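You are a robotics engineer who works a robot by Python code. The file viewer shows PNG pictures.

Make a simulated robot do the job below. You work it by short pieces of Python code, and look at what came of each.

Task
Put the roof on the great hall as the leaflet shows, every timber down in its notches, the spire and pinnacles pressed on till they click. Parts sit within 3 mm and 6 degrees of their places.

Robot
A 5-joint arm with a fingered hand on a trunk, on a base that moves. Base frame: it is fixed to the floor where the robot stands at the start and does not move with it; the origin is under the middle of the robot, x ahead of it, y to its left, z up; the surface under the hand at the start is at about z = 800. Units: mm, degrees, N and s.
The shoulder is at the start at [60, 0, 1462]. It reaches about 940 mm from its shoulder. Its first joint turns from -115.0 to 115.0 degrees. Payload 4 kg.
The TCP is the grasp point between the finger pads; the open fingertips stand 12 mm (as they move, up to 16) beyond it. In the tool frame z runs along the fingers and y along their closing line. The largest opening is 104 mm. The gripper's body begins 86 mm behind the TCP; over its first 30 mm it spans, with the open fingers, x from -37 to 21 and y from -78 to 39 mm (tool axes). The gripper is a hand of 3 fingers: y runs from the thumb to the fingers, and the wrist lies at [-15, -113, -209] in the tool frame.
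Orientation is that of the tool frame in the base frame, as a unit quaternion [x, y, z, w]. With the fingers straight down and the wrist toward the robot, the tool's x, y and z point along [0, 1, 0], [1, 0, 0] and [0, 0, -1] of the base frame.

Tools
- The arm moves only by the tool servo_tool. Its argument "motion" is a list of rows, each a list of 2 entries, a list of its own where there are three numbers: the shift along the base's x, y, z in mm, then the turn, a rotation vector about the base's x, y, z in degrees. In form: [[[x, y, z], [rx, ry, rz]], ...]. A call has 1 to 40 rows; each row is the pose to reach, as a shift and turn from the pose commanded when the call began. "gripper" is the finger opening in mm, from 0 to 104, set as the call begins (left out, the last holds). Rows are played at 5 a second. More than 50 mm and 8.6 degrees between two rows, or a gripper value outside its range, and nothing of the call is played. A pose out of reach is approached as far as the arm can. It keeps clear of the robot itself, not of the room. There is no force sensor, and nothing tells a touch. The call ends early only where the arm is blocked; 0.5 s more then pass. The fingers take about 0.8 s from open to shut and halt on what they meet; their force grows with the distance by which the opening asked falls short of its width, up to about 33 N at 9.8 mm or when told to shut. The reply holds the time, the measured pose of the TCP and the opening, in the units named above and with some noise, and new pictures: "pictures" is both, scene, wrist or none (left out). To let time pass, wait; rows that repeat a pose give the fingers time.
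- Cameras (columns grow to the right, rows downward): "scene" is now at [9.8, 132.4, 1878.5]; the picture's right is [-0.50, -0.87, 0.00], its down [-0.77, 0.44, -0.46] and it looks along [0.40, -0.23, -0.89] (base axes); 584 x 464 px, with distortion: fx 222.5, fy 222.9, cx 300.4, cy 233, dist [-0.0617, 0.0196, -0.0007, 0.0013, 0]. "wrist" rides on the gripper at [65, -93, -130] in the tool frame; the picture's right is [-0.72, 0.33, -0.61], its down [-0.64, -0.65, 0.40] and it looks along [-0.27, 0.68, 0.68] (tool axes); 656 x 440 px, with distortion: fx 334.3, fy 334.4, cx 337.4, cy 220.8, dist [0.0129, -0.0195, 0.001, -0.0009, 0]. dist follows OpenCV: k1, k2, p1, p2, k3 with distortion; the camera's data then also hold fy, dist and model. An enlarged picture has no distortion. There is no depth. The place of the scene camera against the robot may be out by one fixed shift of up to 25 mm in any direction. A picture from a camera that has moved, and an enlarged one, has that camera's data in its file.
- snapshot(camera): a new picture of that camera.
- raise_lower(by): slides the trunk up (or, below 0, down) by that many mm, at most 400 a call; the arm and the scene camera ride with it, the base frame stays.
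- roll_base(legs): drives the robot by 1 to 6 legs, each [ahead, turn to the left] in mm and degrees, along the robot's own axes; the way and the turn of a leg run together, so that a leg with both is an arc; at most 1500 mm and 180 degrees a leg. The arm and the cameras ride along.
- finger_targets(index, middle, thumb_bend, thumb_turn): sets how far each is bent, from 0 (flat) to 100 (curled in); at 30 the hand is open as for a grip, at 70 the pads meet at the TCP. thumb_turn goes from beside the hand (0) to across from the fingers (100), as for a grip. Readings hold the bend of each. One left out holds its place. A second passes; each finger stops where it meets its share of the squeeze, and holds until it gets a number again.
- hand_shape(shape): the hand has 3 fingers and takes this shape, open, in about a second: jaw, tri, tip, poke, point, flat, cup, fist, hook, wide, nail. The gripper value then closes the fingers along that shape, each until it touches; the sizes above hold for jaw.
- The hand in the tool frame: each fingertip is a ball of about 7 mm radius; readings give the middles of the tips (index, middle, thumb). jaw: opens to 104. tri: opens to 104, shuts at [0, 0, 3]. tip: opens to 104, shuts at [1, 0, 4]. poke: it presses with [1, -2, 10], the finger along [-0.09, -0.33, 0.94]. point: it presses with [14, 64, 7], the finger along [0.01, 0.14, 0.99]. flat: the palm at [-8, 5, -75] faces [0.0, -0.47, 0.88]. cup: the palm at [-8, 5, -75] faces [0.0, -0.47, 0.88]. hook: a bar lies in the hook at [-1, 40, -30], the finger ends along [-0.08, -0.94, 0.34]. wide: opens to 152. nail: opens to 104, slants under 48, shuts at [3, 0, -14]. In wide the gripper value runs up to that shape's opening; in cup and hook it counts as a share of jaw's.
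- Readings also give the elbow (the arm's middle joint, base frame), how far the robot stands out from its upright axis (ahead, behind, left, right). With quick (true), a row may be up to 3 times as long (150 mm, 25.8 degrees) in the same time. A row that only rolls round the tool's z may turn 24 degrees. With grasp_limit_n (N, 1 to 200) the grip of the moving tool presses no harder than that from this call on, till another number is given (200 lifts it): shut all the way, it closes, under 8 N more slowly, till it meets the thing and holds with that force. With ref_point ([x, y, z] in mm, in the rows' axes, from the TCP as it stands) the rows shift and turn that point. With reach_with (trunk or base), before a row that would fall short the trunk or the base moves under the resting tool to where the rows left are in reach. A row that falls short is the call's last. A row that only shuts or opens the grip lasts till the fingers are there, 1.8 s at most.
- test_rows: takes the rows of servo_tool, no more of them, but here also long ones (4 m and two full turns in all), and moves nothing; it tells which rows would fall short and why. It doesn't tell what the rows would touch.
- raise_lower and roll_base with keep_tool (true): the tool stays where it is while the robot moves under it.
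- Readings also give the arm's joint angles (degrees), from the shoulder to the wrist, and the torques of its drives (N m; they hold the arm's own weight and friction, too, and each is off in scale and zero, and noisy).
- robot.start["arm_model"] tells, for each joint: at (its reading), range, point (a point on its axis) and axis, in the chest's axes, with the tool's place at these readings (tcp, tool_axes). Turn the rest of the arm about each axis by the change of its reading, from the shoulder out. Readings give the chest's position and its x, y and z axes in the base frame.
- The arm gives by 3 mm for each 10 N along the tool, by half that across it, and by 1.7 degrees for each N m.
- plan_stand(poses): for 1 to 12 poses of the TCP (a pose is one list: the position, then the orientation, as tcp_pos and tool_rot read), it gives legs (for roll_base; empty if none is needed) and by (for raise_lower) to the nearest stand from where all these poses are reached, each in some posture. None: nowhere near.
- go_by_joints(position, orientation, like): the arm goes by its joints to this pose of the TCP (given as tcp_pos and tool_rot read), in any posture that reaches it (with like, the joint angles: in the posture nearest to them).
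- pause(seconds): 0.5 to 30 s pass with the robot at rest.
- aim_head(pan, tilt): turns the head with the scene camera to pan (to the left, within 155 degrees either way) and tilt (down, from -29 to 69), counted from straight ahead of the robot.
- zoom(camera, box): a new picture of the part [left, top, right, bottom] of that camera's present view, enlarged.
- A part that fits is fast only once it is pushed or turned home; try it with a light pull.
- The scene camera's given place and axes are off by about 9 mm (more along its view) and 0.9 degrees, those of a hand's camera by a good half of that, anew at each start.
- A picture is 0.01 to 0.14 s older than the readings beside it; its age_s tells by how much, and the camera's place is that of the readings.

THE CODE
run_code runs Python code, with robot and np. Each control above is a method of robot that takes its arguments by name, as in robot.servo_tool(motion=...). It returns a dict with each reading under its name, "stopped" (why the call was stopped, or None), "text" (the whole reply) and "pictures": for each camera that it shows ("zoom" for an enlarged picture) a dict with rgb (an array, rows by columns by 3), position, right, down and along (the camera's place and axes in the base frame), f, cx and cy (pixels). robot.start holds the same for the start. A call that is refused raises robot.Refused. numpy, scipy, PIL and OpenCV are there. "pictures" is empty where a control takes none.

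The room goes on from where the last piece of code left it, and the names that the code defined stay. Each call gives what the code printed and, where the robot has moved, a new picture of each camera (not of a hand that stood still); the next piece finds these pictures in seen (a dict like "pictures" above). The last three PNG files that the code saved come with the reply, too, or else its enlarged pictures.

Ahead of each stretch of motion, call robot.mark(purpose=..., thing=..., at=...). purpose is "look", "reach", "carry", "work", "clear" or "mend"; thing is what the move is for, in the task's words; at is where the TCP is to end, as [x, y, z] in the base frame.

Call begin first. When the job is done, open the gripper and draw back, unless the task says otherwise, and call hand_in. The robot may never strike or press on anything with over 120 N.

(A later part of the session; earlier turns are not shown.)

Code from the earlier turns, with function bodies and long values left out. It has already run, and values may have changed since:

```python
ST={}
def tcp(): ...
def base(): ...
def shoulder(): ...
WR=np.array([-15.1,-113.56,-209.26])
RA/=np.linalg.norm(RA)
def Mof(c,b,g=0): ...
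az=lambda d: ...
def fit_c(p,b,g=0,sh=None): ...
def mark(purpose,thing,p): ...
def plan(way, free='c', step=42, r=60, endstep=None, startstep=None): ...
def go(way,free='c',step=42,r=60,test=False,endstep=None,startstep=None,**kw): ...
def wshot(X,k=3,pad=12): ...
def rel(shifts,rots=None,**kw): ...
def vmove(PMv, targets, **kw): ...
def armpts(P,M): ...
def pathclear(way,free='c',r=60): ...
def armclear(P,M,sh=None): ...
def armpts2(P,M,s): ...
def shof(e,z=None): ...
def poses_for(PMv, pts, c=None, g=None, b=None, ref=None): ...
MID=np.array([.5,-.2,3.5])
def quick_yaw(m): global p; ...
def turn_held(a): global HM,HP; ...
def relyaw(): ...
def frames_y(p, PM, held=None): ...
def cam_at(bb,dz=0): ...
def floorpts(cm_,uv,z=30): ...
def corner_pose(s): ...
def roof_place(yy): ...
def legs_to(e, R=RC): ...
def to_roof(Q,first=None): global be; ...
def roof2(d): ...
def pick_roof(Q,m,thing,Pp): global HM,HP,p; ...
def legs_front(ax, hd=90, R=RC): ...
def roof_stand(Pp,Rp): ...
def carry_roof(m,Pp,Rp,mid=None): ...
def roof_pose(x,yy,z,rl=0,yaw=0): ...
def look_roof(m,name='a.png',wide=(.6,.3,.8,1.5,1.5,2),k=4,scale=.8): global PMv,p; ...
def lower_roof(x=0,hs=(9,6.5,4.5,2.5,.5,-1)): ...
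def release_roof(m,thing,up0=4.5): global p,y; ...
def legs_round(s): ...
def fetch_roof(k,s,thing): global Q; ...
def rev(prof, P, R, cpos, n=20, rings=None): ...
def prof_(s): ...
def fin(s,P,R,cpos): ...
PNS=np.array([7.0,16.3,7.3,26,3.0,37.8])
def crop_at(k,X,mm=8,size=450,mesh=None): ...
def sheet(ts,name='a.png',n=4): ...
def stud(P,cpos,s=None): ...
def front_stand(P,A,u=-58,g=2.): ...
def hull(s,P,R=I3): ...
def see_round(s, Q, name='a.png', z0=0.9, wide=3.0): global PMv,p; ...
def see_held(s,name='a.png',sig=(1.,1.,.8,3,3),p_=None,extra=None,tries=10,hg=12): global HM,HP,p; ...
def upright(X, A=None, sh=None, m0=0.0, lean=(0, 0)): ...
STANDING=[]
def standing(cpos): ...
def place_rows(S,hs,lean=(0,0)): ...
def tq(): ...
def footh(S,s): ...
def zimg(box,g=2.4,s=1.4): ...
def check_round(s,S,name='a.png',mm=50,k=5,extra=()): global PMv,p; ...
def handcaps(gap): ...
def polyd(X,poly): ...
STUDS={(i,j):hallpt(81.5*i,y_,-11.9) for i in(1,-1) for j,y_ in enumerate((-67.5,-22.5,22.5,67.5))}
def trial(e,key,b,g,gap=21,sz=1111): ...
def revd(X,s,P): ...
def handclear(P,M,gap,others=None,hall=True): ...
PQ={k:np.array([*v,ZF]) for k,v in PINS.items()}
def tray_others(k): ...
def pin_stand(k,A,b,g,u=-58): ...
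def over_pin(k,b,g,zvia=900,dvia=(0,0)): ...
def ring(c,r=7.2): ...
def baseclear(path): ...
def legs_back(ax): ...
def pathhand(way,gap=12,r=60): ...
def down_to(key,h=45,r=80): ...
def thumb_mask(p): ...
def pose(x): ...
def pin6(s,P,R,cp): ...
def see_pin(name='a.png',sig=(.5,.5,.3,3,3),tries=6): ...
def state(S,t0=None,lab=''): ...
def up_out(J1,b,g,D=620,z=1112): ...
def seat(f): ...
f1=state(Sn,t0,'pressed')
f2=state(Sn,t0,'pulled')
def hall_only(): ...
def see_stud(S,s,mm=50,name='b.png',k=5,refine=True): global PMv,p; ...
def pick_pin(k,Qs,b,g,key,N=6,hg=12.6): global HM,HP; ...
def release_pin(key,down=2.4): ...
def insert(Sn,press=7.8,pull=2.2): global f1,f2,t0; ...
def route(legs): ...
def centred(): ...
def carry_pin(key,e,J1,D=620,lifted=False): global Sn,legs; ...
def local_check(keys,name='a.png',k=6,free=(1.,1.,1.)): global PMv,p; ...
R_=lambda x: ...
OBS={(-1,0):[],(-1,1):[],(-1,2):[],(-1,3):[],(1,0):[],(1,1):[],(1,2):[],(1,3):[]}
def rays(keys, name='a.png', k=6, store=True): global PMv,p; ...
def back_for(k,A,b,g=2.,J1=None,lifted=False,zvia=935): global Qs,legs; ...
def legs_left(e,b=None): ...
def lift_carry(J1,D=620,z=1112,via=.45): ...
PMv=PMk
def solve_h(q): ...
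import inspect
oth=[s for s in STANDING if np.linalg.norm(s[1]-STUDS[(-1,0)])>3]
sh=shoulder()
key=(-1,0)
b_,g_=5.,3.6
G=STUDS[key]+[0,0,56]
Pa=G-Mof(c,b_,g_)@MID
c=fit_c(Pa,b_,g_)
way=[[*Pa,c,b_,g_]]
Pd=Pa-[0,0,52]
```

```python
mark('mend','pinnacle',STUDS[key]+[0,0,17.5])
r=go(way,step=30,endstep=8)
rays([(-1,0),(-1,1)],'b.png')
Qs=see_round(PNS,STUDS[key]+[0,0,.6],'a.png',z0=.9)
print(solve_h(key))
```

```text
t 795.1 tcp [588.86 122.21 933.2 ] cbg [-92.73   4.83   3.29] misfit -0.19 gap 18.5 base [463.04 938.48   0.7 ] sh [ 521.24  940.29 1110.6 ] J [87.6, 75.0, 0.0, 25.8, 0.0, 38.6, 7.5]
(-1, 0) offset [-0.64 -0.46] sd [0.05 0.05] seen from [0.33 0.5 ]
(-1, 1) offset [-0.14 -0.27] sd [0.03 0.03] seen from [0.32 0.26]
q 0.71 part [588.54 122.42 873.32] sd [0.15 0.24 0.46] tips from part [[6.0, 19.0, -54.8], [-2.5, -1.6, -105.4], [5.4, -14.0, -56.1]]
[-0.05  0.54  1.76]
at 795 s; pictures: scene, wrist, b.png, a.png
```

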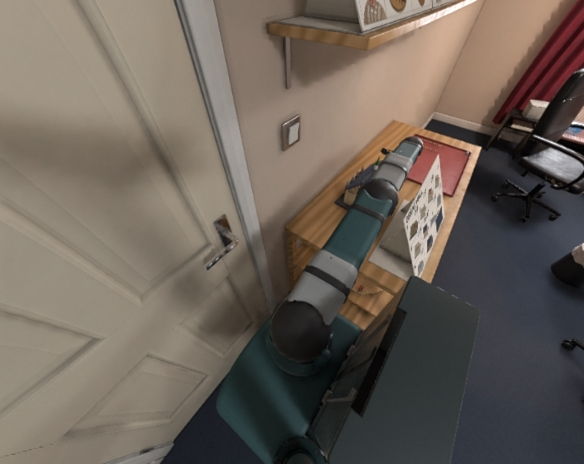

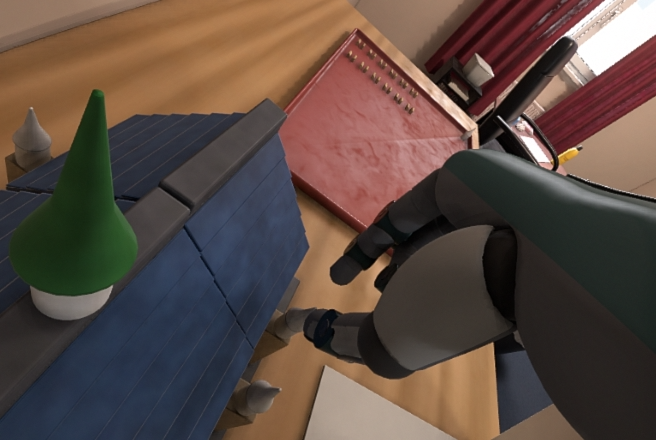

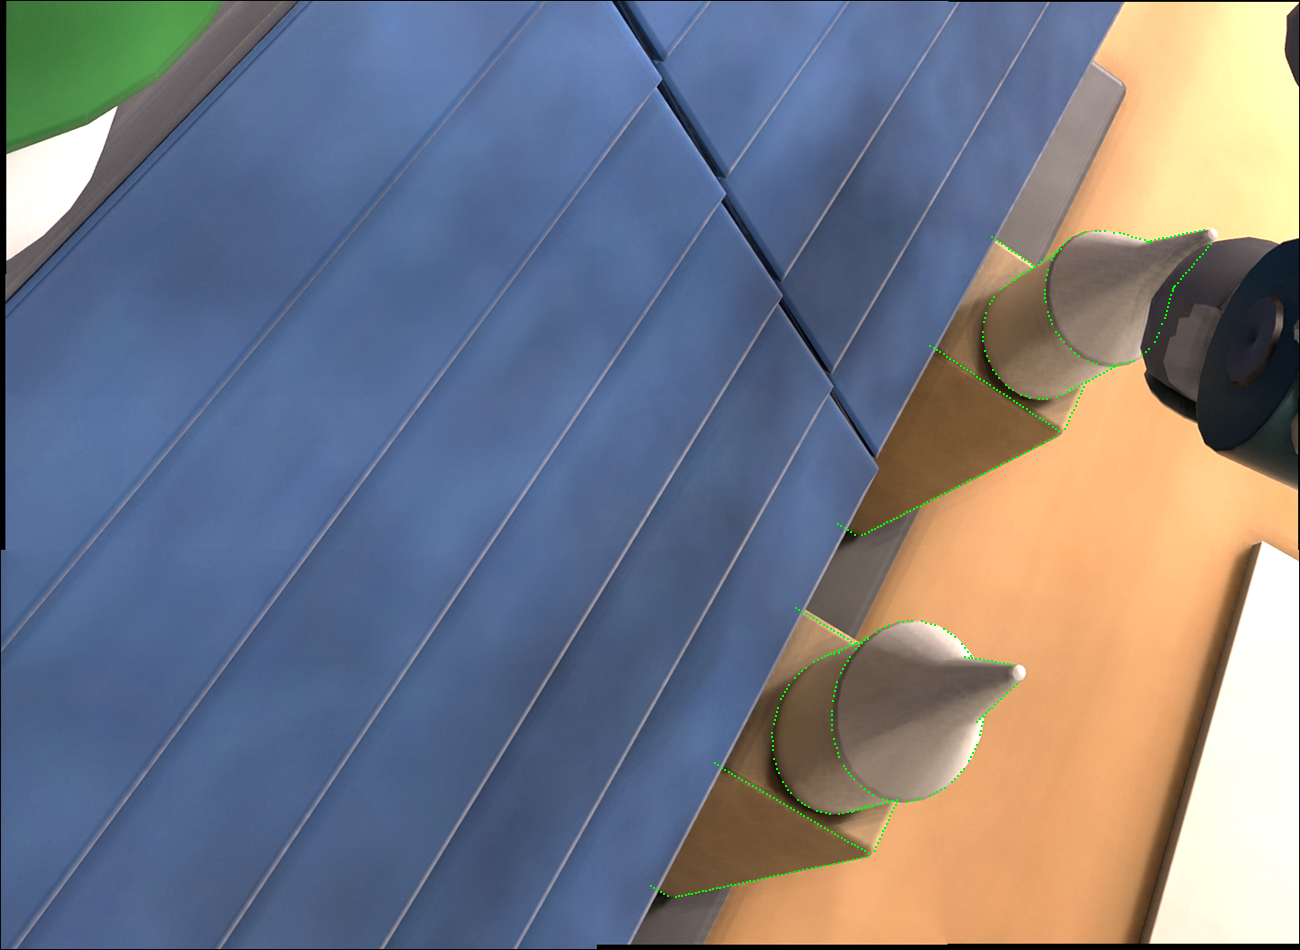

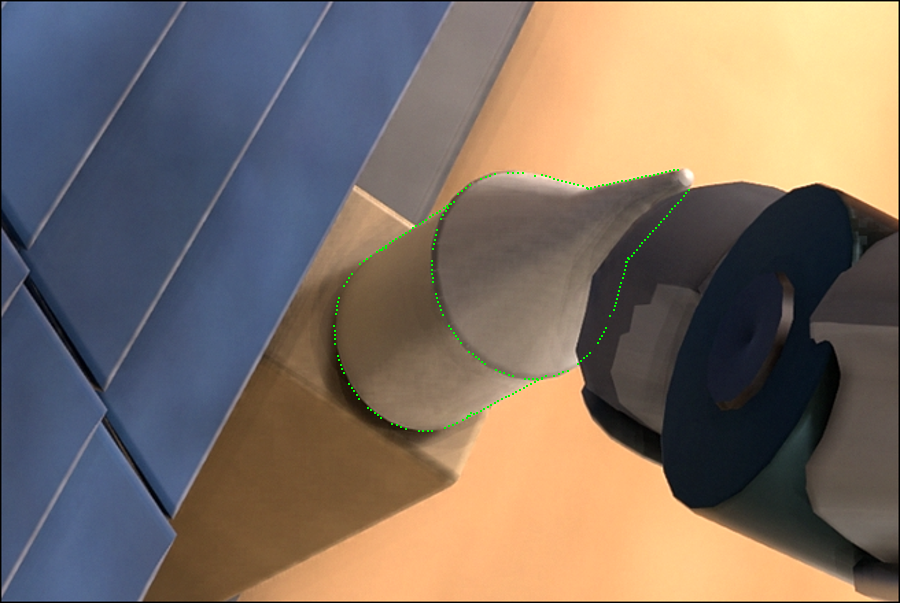

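```python
T9=poses_for(PMv,[Qs+[0,0,h] for h in (45,32,21,13.6,12.6)],b=5.,g=3.3,ref=np.array([-.1,-.6,3.5]))
off=STUDS[key]+[0,.2,1.6]-Qs
print(off,handclear(T9[-1][0]+off,T9[-1][1],18.5,oth))
r=vmove(PMv,T9);print(ST['joint torques'],ST['fingertips'])
PMg=T9[-1];HP=PMg[1].T@(Qs-PMg[0]);HM=PMg[1].T.copy()
X=np.r_[hull(PNS,STUDS[key]),hull(PNS,STUDS[(-1,1)])]
p=wshot(X,5,pad=25)
from PIL import Image
im=Image.fromarray(np.clip(p['rgb'].astype(float)*1.5,0,255).astype(np.uint8));im.thumbnail((1100,1100));im.save('a.png')
```

```text
[1.63 0.76 0.18] {'spire': (14.2, 'camera'), 'pin5': (3.1, 'thumb'), 'roof': (5.3, 'thumb'), 'wall': (191.6, 'camera')}
t 796.5 tcp [587.65 120.21 888.1 ] cbg [-92.74   4.84   3.41] misfit -0.08 gap 18.5 base [463.04 938.48   0.7 ] sh [ 521.24  940.29 1110.6 ] J [87.7, 79.2, 0.0, 24.9, 0.0, 35.3, 7.4]
[1.14, -20.77, -0.12, -7.77, -0.04, -0.51, -0.2] [[0.0, 16.0, 4.0], [-8.5, -4.6, -46.6], [-0.6, -17.0, 2.7]]
at 797 s; pictures: scene, wrist, a.png
```

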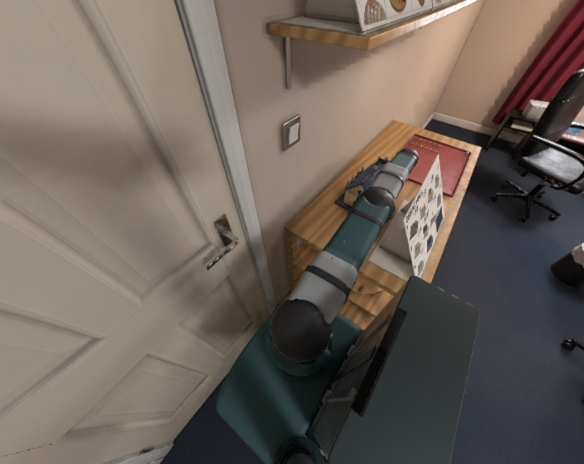

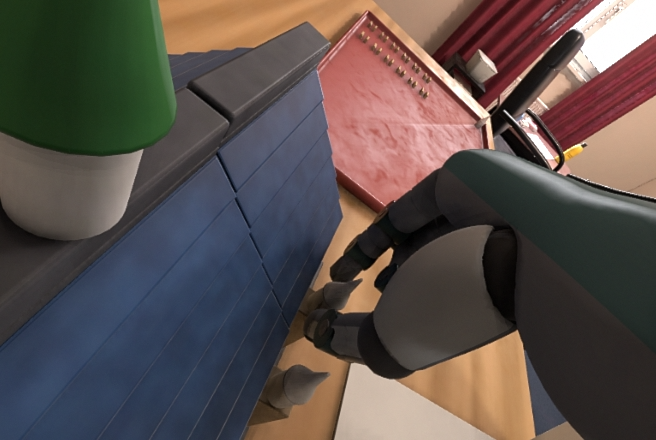

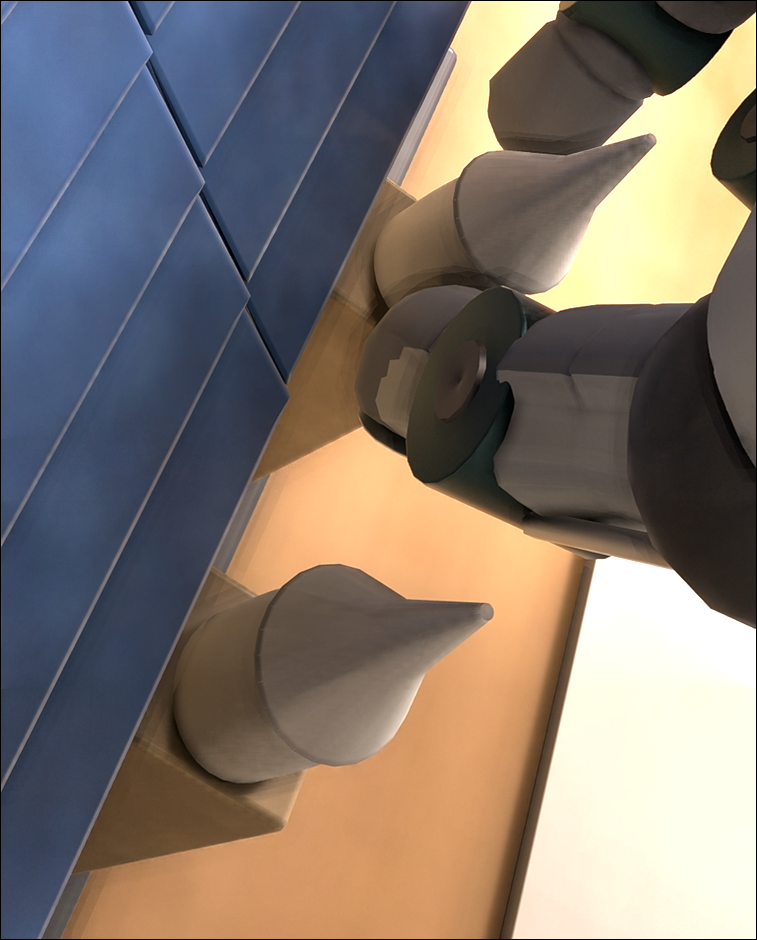

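```python
i5=[i for i,s in enumerate(STANDING) if np.linalg.norm(s[1]-STUDS[key])<3][0]
Q2=see_round(PNS,Qs,'a.png',z0=0,wide=1.)
print('pin in tool',((Q2+[0,0,12.6]-PMv[0])@PMv[1]).round(2))
d=((Q2+[0,0,12.6]-PMv[0])@PMv[1])-[-.1,-.8,3.5]
print(d)
if np.abs(d[:2]).max()<1.0:
    HP=PMv[1].T@(Q2-PMv[0]);HM=PMv[1].T.copy()
    STANDING.pop(i5)
    t0=tq()
    r=rel([[0,0,0]]*4+[[0,0,h] for h in (1.5,5,10,13)],gripper=0,grasp_limit_n=6);print(ST['fingertips'],(tq()-t0)/[.76,.44,.113])
    see_pin(sig=(1,1,.5,3,3),tries=10);print('at the grip',(HP+HM@[0,0,12.4]).round(2));Sn=see_stud(STUDS[key],PNS)
```

```text
q 0.67 part [588.73 122.12 871.97] sd [0.15 0.23 0.31] tips from part [[0.7, 18.2, -11.9], [-7.8, -2.4, -62.5], [0.1, -14.8, -13.2]]
pin in tool [ 0.33 -1.43  3.38]
[ 0.43 -0.63 -0.12]
t 799.1 tcp [587.42 122.54 901.3 ] cbg [-92.85   4.75   3.53] misfit -0.37 gap 8.6 base [463.04 938.48   0.7 ] sh [ 521.22  940.38 1110.6 ] J [87.7, 77.4, 0.0, 26.2, 0.0, 35.7, 7.4]
[[1.5, 10.4, 4.4], [-8.5, -3.2, -57.5], [-0.7, -13.3, 3.3]] [ 0.55 -0.86  0.97]
held q 0.85 change [ 0.6  -0.52  0.    0.43  1.34] sd [0.15 0.26 0.35 0.31 0.21] HP [-0.39 -1.76 15.96] lean u,v [ 1.4 -0.3] tips [[0.1, -11.4, 12.5], [-15.7, 6.9, 71.9], [-1.1, 12.4, 11.8]]
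at the grip [ 0.95 -0.95  3.66]
fit: [(83, 89, 0.25)]
tool corr [ 0.74 -0.55 -0.23 -0.07  0.   -0.16] sd [0.18 0.12 0.27 0.13 0.16 0.16]
fit: [(17, 17, 0.47)]
stud [ 0.12 -0.11] [0.09 0.1 ]
foot - stud [-0.43 -0.37 12.61] lean [ 1.3 -0.3]
at 799 s; pictures: scene, wrist, a.png, b.png
```

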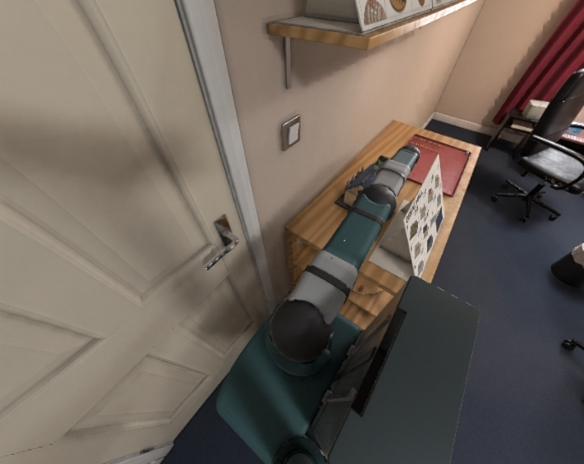

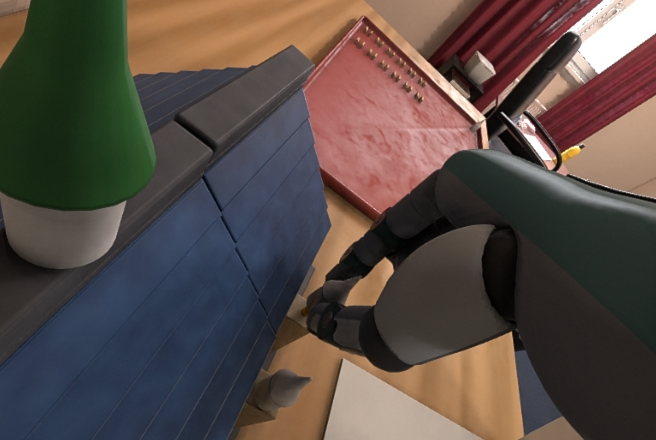

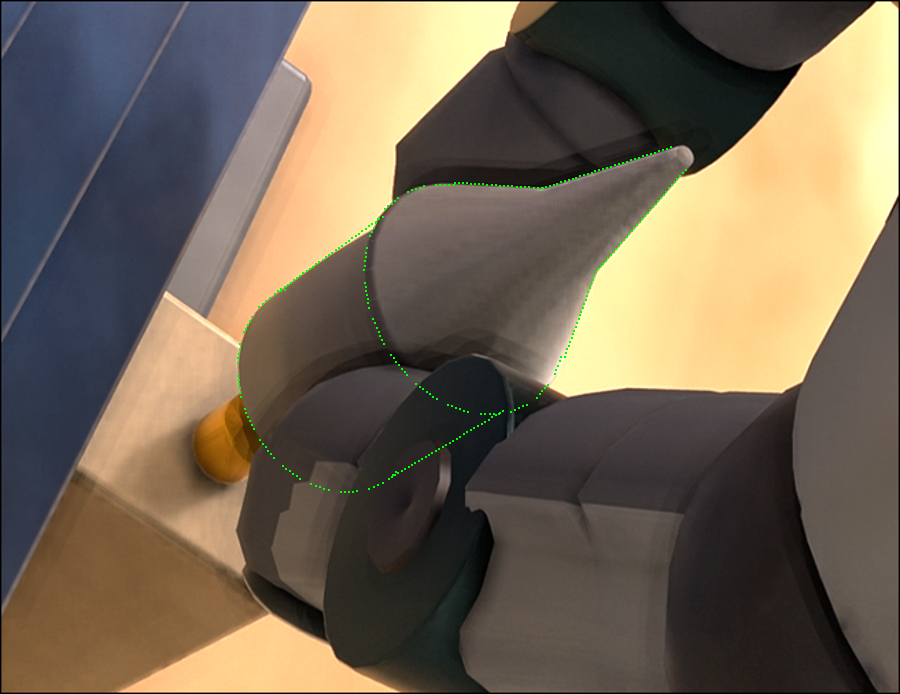

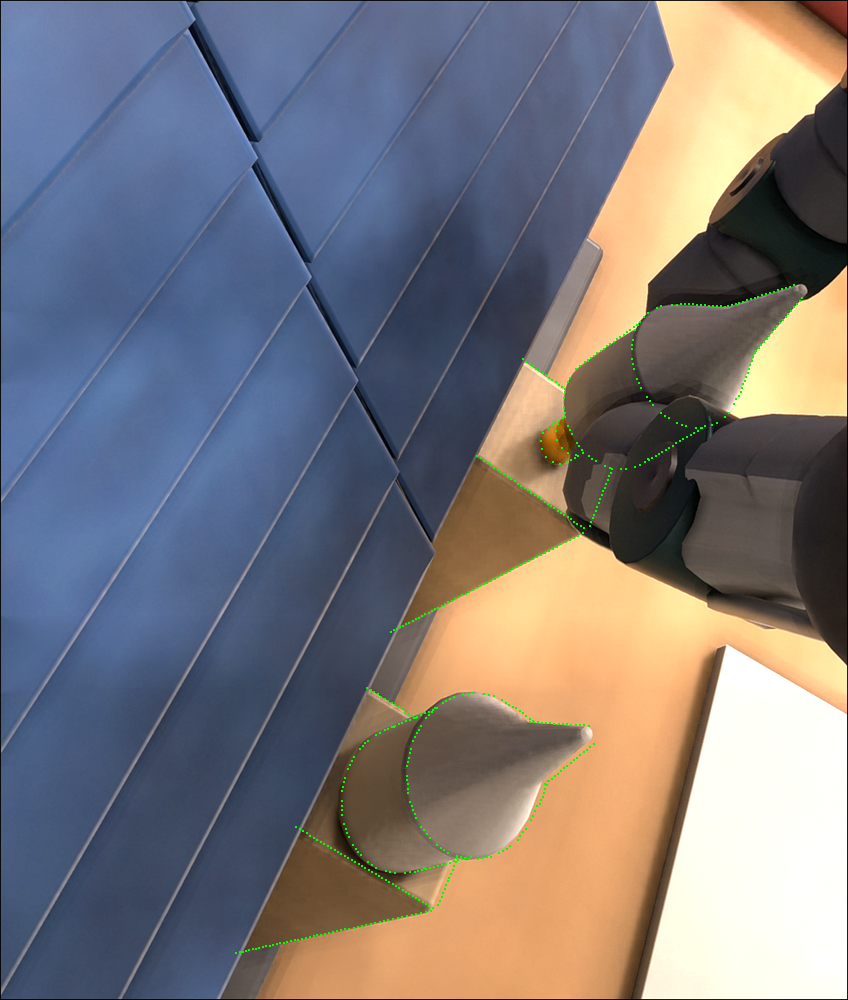

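```python
def insert2(Sn,press=7.8,pull=1.2,hs=(22,15,10,8.5)):
    global t0,f1,f2
    r=vmove(PMv,place_rows(Sn,hs));t0=tq();f=state(Sn,t0,'above')
    if np.hypot(*f[:2])>2: return
    mark('work','pinnacle',tcp()[0]-[0,0,15])
    r=vmove(PMv,place_rows(Sn,(7,5.3,4,2.5,1)));f=state(Sn,t0,'on');ln=np.degrees((PMv[1]@HM[:,2])[:2])
    if f[2]>2.3 or np.abs(ln).max()>5: return
    d=-np.radians(ln)*12*(np.abs(ln)>1.5)
    r=rel([[*(d*.6),-press*.3],[*d,-press*.65],[*d,-press]]);f1=state(Sn,t0,'pressed');print('seat',seat(f1))
    return True
ok=insert2(Sn,hs=(10.5,8.5));print(ok)
```

```text
t 800.0 tcp [588.56 121.4  898.1 ] cbg [-94.36   6.34   4.25] misfit 0.01 gap 8.6 base [463.04 938.48   0.7 ] sh [ 521.29  940.51 1110.6 ] J [87.8, 76.0, 0.0, 30.0, 0.0, 32.4, 9.5]
above foot [ 0.41 -0.97  8.84] lean [-0.1  0.4] HP [-0.37 -1.7  15.95] force [0. 0. 0.] gap 8.6
t 801.2 tcp [587.93 122.57 888.1 ] cbg [-94.31   6.08   3.48] misfit -0.12 gap 8.6 base [463.04 938.48   0.7 ] sh [ 521.22  940.38 1110.6 ] J [87.8, 77.2, 0.0, 28.9, 0.0, 32.9, 9.3]
on foot [0.11 0.18 1.18] lean [-0. -0.] HP [-0.31 -1.66 15.96] force [-0.1 -0.3 -0.8] gap 8.6
t 802.4 tcp [589.09 122.48 886.9 ] cbg [-94.34   6.28   3.91] misfit 0.03 gap 8.8 base [463.04 938.48   0.7 ] sh [ 522.01  941.63 1110.51] J [87.8, 77.4, 0.0, 29.0, 0.0, 32.3, 9.4]
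pressed foot [-0.45 -0.84 -0.66] lean [0.3 0.2] HP [-0.93 -0.93 15.5 ] force [5.2 7.1 4.4] gap 8.8
seat 0.22
True
at 804 s; pictures: scene, wrist, a.png, b.png
```

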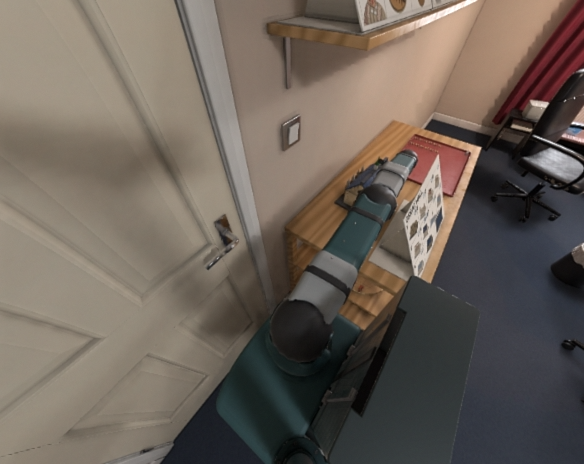

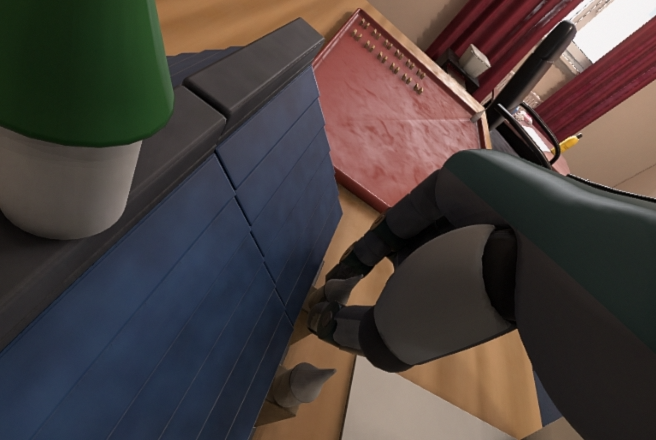

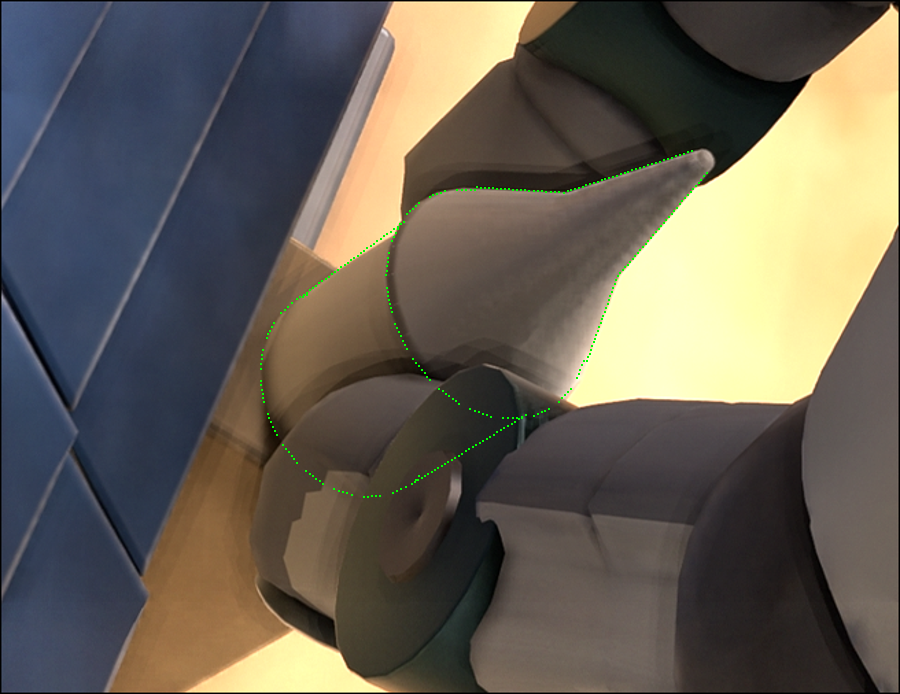

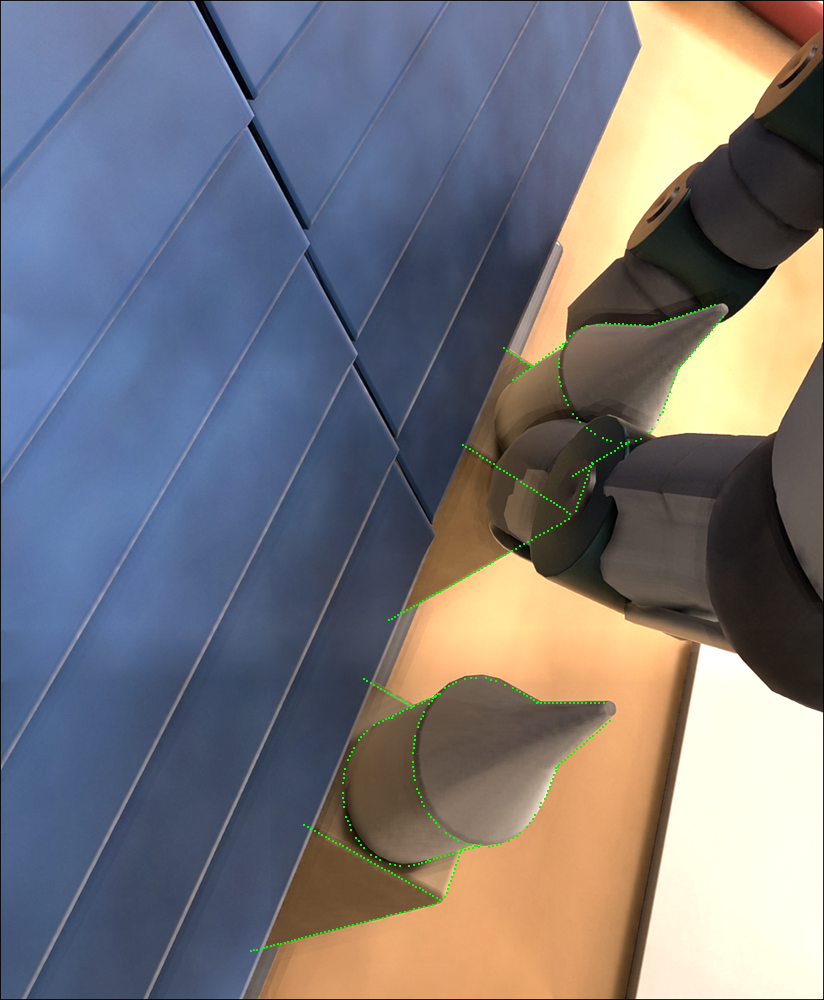

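```python
press=7.8
r=rel([[0,0,press*.55],[0,0,press],[0,0,press+.9]]);f2=state(Sn,t0,'pulled');F=((tq()-t0)/[.76,.44,.113])[:2].mean();print('seat',seat(f1),seat(f2),'pull %.1f'%F)
```

```text
t 804.6 tcp [587.85 122.86 887.7 ] cbg [-94.41   6.07   3.36] misfit -0.19 gap 8.8 base [463.04 938.48   0.7 ] sh [ 521.99  939.46 1111.2 ] J [87.8, 77.2, 0.0, 28.8, 0.0, 33.0, 9.3]
pulled foot [0.22 0.18 0.35] lean [0.8 0.8] HP [-0.37 -1.68 15.97] force [-4.5 -4.2 -3.5] gap 8.8
seat 0.22 0.1 pull -4.3
at 805 s; pictures: scene, wrist, a.png, b.png
```

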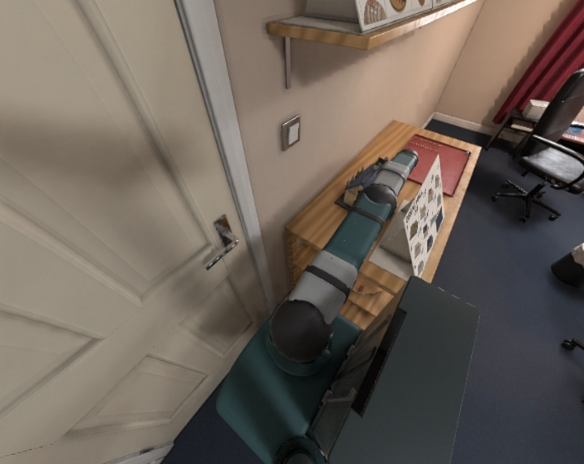

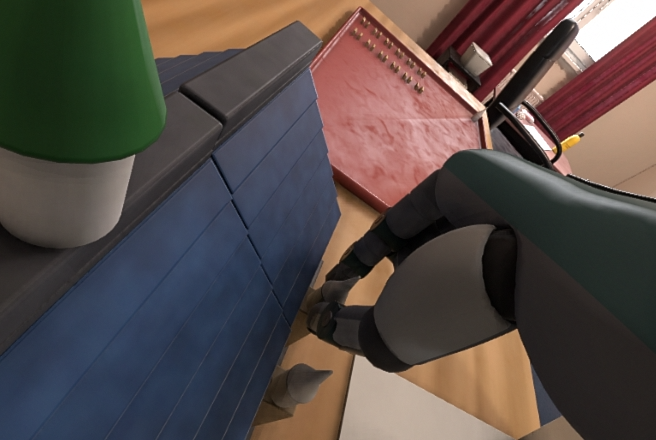

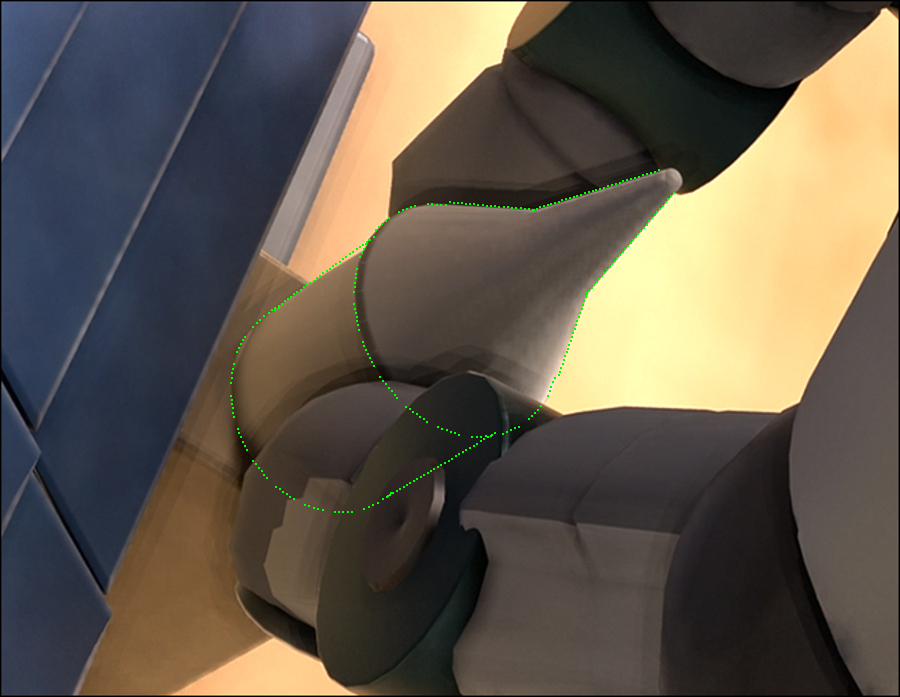

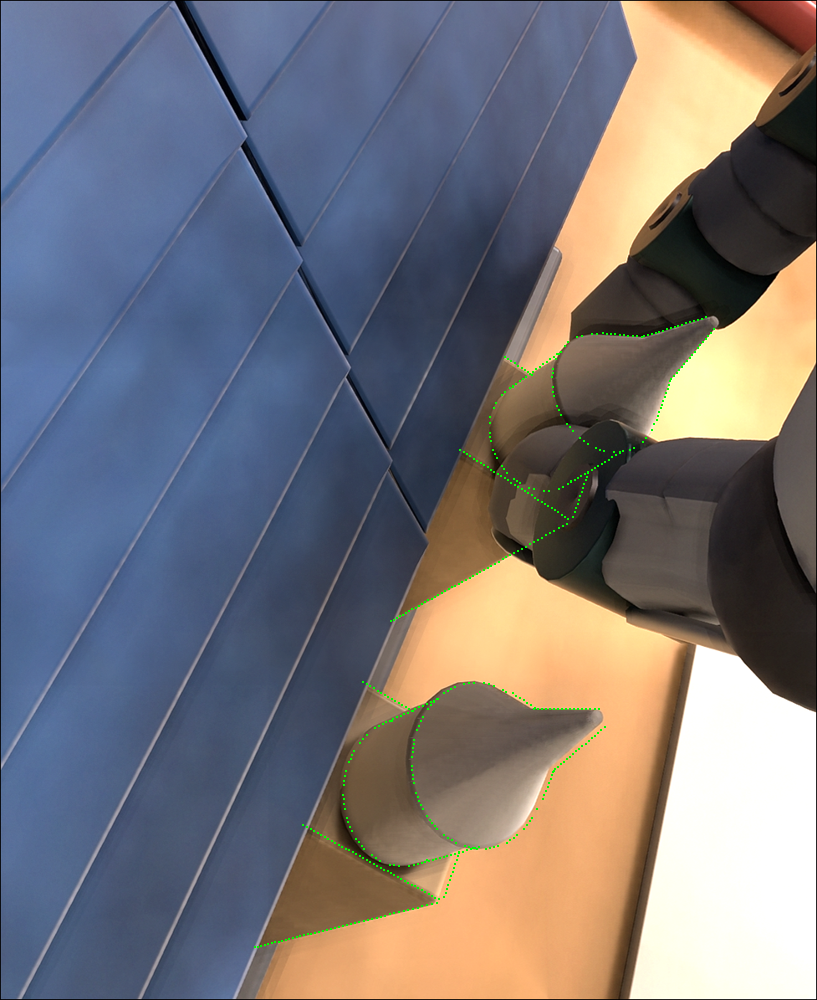

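```python
OBS[key]=[]
release_pin(key,down=2.8)
rays([(-1,0),(-1,1)],'b.png')
print(ST['fingertips'],len(STANDING))
```

```text
t 805.1 tcp [587.8  122.64 887.5 ] cbg [-94.19   6.11   3.71] misfit 0.09 gap 8.8 base [463.04 938.48   0.7 ] sh [ 521.98  939.87 1111.41] J [87.8, 77.4, 0.0, 28.6, 0.0, 32.9, 9.3]
t 807.6 tcp [587.51 122.56 936.2 ] cbg [-94.3    6.1    3.59] misfit -0.01 gap 19.2 base [463.04 938.48   0.7 ] sh [ 522.01  939.77 1111.4 ] J [87.8, 73.0, 0.0, 29.5, 0.0, 36.5, 9.3]
(-1, 0) [0.18 0.08 0.11 0.5  0.93] height if on the stud axis -0.18
(-1, 0) offset [0.16 0.02] sd [0.05 0.05] seen from [0.32 0.49]
(-1, 1) offset [0.35 0.09] sd [0.04 0.03] seen from [0.31 0.26]
[[-0.2, 17.1, 3.1], [-8.7, -4.1, -47.3], [0.4, -18.0, 3.2]] 8
at 808 s; pictures: scene, wrist, a.png, b.png
```

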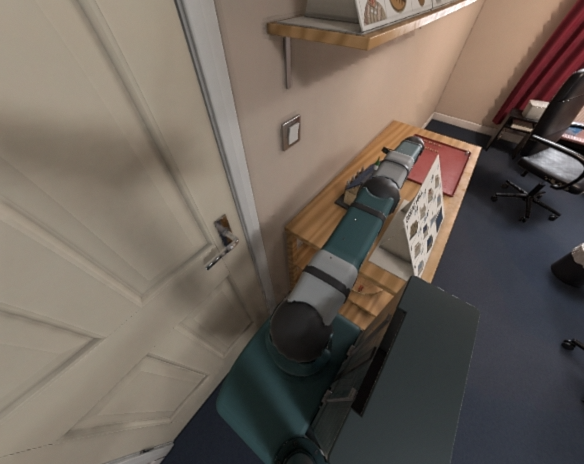

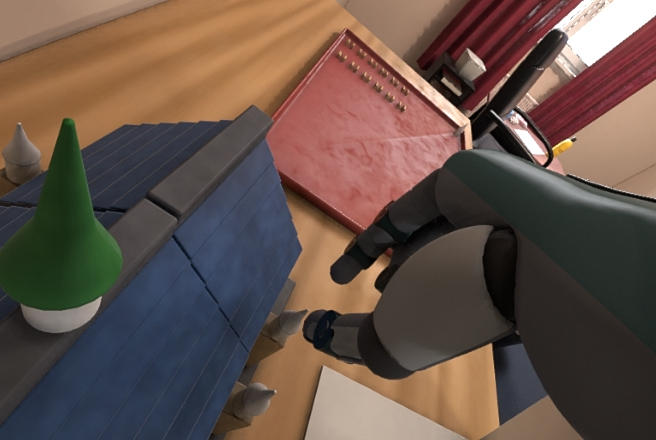

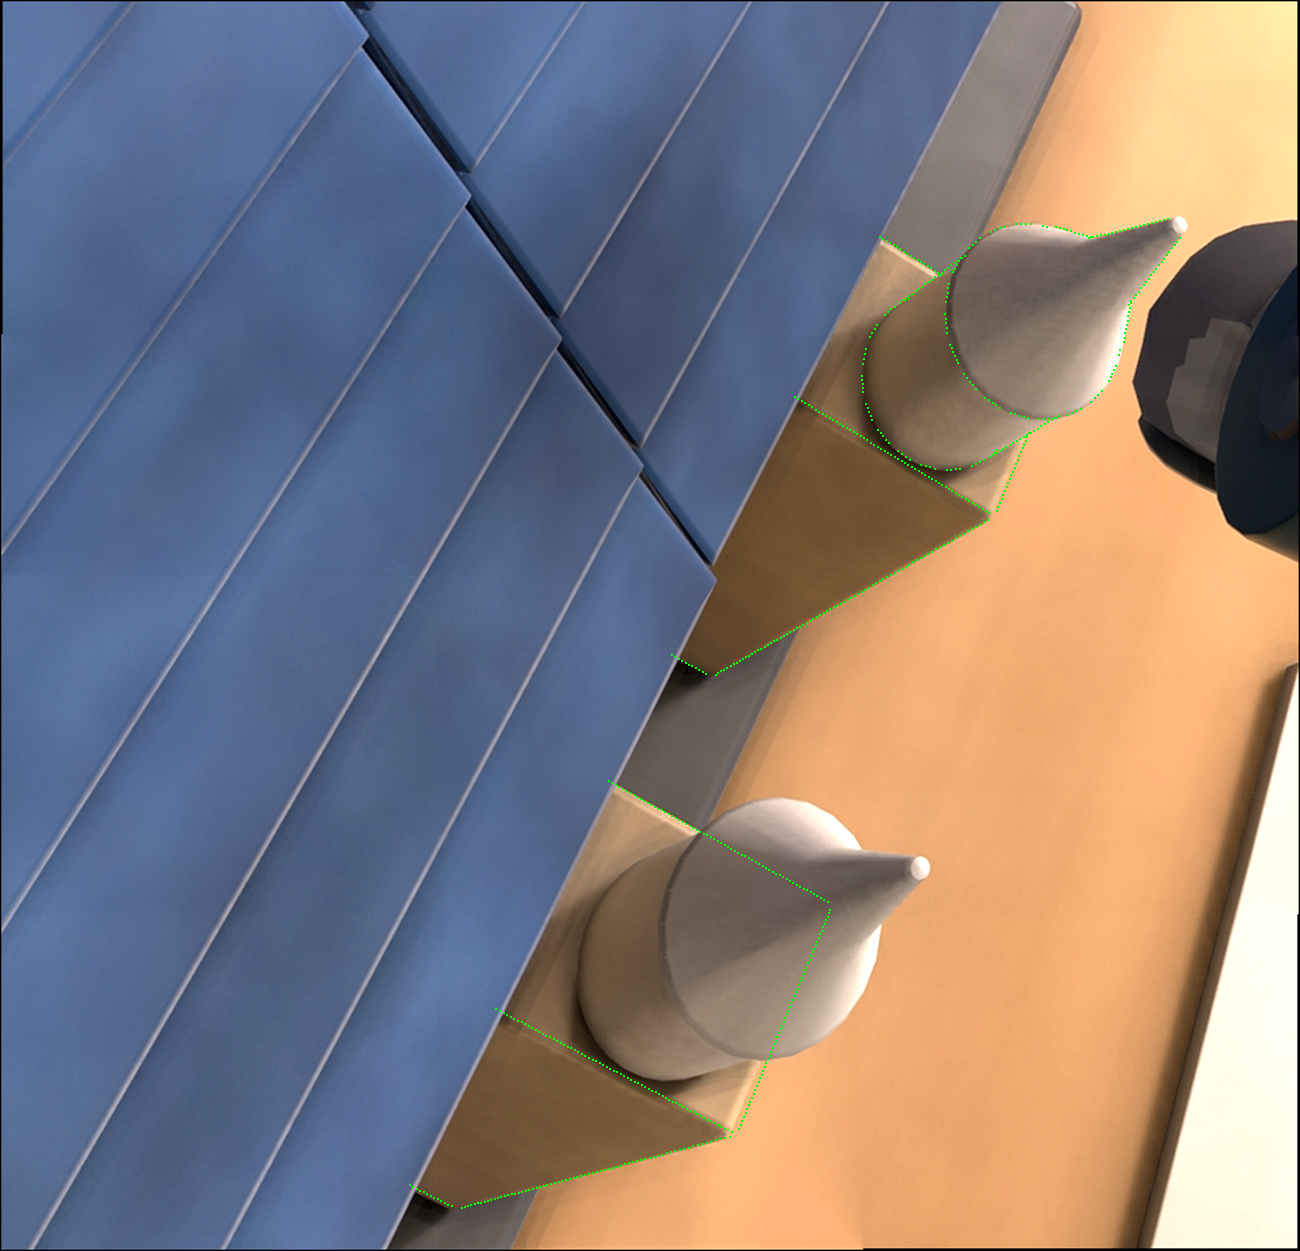

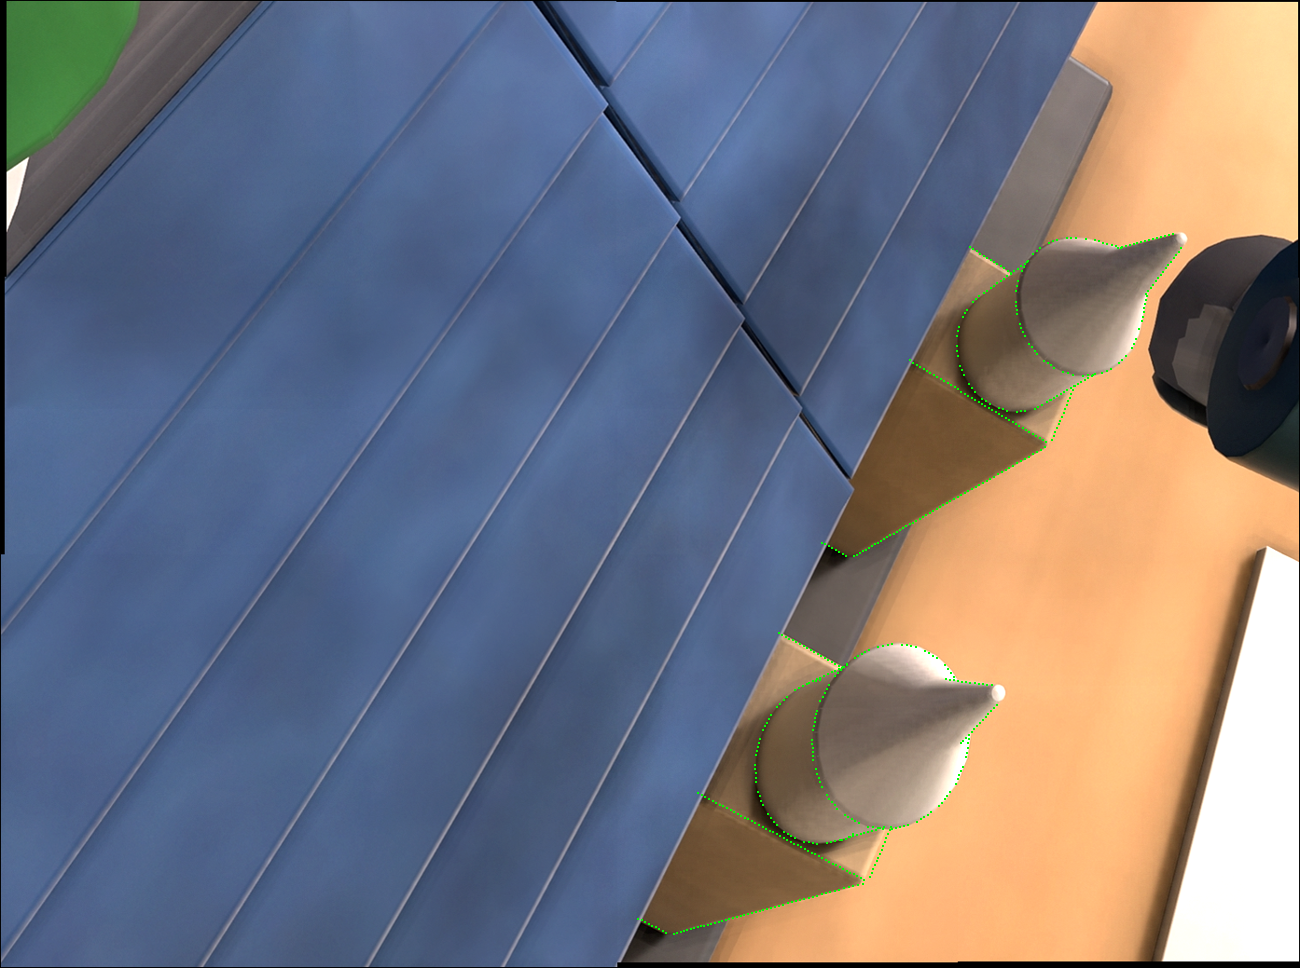

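```python
for s in (340,370,400,430,460):
    e=corner_pose(s);sh=shof(e,1111)
    G=PQ['c']+[0,0,12.6];c=fit_c(G+[0,0,3.5],4.5,2,sh);M=Mof(c,4.5,2);P=G-M@MID
    T=np.array([[0,16.9,3.5],[0,-17.8,3.2]])@M.T+P
    print(s,e.round(0),'c %.1f J1 %.0f reach %.0f'%(c,e[2]-az(M@RA),np.linalg.norm(P+M@WR-sh)),'tips',T.round(1).tolist(),armclear(P,M,sh))
for e in ([480,934,0],[470,934,0],[463,938,0],[490,934,0]):
    for b,g in ((4,2),(4.5,2),(6,2)):
        trial(e,(-1,3),b,g,19)
    print(baseclear(np.array(e,float)))
```

```text
340 [  91. -964.  144.] c 45.0 J1 93 reach 391 tips [[360.0, -514.9, 817.5], [335.5, -539.4, 816.6]] [589, 406]
370 [ 116. -981.  149.] c 48.4 J1 94 reach 395 tips [[359.3, -514.2, 817.5], [336.3, -540.1, 816.6]] [589, 396]
400 [ 142. -995.  153.] c 51.8 J1 96 reach 398 tips [[358.6, -513.5, 817.5], [337.1, -540.8, 816.6]] [589, 385]
430 [  170. -1008.   158.] c 55.2 J1 97 reach 401 tips [[357.8, -512.9, 817.5], [338.0, -541.4, 816.6]] [589, 373]
460 [  198. -1018.   163.] c 58.6 J1 99 reach 403 tips [[356.9, -512.3, 817.5], [338.9, -541.9, 816.6]] [589, 361]
(-1, 3) b 4 g 2 c -91.9 J1 87 reach 556 [51, 115] {'spire': (70.7, 'palm'), 'pin6': (8.2, 'index'), 'roof': (5.6, 'index'), 'wall': (185.4, 'camera')}
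(-1, 3) b 4.5 g 2 c -92.6 J1 87 reach 555 [50, 115] {'spire': (71.5, 'palm'), 'pin6': (8.2, 'index'), 'roof': (5.8, 'index'), 'wall': (185.5, 'camera')}
(-1, 3) b 6 g 2 c -94.6 J1 87 reach 554 [49, 116] {'spire': (74.2, 'palm'), 'pin6': (8.3, 'index'), 'roof': (5.4, 'thumb'), 'wall': (185.9, 'camera')}
[33.]
(-1, 3) b 4 g 2 c -91.1 J1 86 reach 557 [49, 119] {'spire': (70.5, 'palm'), 'pin6': (8.2, 'index'), 'roof': (5.3, 'index'), 'wall': (187.0, 'camera')}
(-1, 3) b 4.5 g 2 c -91.7 J1 86 reach 556 [48, 119] {'spire': (71.3, 'palm'), 'pin6': (8.2, 'index'), 'roof': (5.6, 'index'), 'wall': (187.1, 'camera')}
(-1, 3) b 6 g 2 c -93.7 J1 86 reach 555 [47, 119] {'spire': (74.0, 'palm'), 'pin6': (8.3, 'index'), 'roof': (5.7, 'thumb'), 'wall': (187.5, 'camera')}
[33.]
(-1, 3) b 4 g 2 c -90.5 J1 85 reach 561 [48, 124] {'spire': (70.3, 'palm'), 'pin6': (8.3, 'index'), 'roof': (5.1, 'index'), 'wall': (188.1, 'camera')}
(-1, 3) b 4.5 g 2 c -91.2 J1 85 reach 561 [47, 124] {'spire': (71.2, 'palm'), 'pin6': (8.2, 'index'), 'roof': (5.4, 'index'), 'wall': (188.2, 'camera')}
(-1, 3) b 6 g 2 c -93.1 J1 86 reach 560 [46, 124] {'spire': (73.8, 'palm'), 'pin6': (8.2, 'index'), 'roof': (5.9, 'thumb'), 'wall': (188.6, 'camera')}
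[37.]
(-1, 3) b 4 g 2 c -92.7 J1 88 reach 555 [52, 112] {'spire': (70.9, 'palm'), 'pin6': (8.2, 'index'), 'roof': (5.8, 'thumb'), 'wall': (183.8, 'camera')}
(-1, 3) b 4.5 g 2 c -93.4 J1 88 reach 555 [52, 112] {'spire': (71.8, 'palm'), 'pin6': (8.2, 'index'), 'roof': (5.6, 'thumb'), 'wall': (183.9, 'camera')}
(-1, 3) b 6 g 2 c -95.4 J1 88 reach 553 [51, 112] {'spire': (74.4, 'palm'), 'pin6': (8.4, 'index'), 'roof': (5.1, 'thumb'), 'wall': (184.3, 'camera')}
[33.]
at 808 s; pictures: none, as the robot has not moved
```

```python
print(robot.start['arm_model'])
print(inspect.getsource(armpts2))
e=corner_pose(470);sh=shof(e,1111)
G=PQ['c']+[0,0,12.6];c=fit_c(G+[0,0,3.5],4.5,2,sh);M=Mof(c,4.5,2);P=G-M@MID
s_,e_,w_=armpts2(P,M,sh);print(s_,e_,w_,c)
u1=(e_-s_)/np.linalg.norm(e_-s_);u2=(w_-e_)/np.linalg.norm(w_-e_);u3=-M@WR/np.linalg.norm(WR)
print('elbow',np.degrees(np.arccos(u1@u2)),'upper elev',np.degrees(np.arcsin(u1[2])),'fore elev',np.degrees(np.arcsin(u2[2])),'hand elev',np.degrees(np.arcsin(u3[2])))
P1,M1=tcp();s_,e_,w_=armpts(P1,M1)
u1=(e_-s_)/np.linalg.norm(e_-s_);u2=(w_-e_)/np.linalg.norm(w_-e_);u3=-M1@WR/np.linalg.norm(WR)
print('now elbow',np.degrees(np.arccos(u1@u2)),'upper elev',np.degrees(np.arcsin(u1[2])),'fore elev',np.degrees(np.arcsin(u2[2])),'hand elev',np.degrees(np.arcsin(u3[2])),ST['joints'] if 'joints' in ST else [k for k in ST])
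```

```text
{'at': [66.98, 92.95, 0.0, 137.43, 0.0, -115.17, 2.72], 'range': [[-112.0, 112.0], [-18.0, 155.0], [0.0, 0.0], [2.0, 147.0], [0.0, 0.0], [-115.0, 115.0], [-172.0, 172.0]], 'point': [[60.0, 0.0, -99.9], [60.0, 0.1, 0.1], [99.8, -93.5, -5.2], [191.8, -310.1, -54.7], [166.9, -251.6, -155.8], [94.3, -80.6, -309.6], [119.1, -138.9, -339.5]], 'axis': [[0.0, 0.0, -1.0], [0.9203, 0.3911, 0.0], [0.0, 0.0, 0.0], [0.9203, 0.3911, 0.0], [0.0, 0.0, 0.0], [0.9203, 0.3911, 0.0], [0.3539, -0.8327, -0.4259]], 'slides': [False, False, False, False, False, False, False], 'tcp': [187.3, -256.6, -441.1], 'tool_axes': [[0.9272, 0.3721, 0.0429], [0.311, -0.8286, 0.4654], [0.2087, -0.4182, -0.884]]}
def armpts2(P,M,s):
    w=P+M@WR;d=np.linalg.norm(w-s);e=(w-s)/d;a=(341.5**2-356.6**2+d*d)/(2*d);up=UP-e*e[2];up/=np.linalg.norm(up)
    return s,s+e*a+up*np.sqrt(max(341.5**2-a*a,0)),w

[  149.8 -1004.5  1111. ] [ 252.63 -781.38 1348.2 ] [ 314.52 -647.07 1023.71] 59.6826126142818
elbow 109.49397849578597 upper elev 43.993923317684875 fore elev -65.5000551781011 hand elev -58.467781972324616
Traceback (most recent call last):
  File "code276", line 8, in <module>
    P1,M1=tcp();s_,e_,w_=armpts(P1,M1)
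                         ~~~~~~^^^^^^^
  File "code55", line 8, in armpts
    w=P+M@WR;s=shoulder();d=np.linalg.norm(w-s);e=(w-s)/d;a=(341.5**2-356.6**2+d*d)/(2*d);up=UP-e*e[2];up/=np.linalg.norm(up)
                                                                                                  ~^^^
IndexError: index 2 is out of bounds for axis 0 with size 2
at 808 s; pictures: none, as the robot has not moved
```

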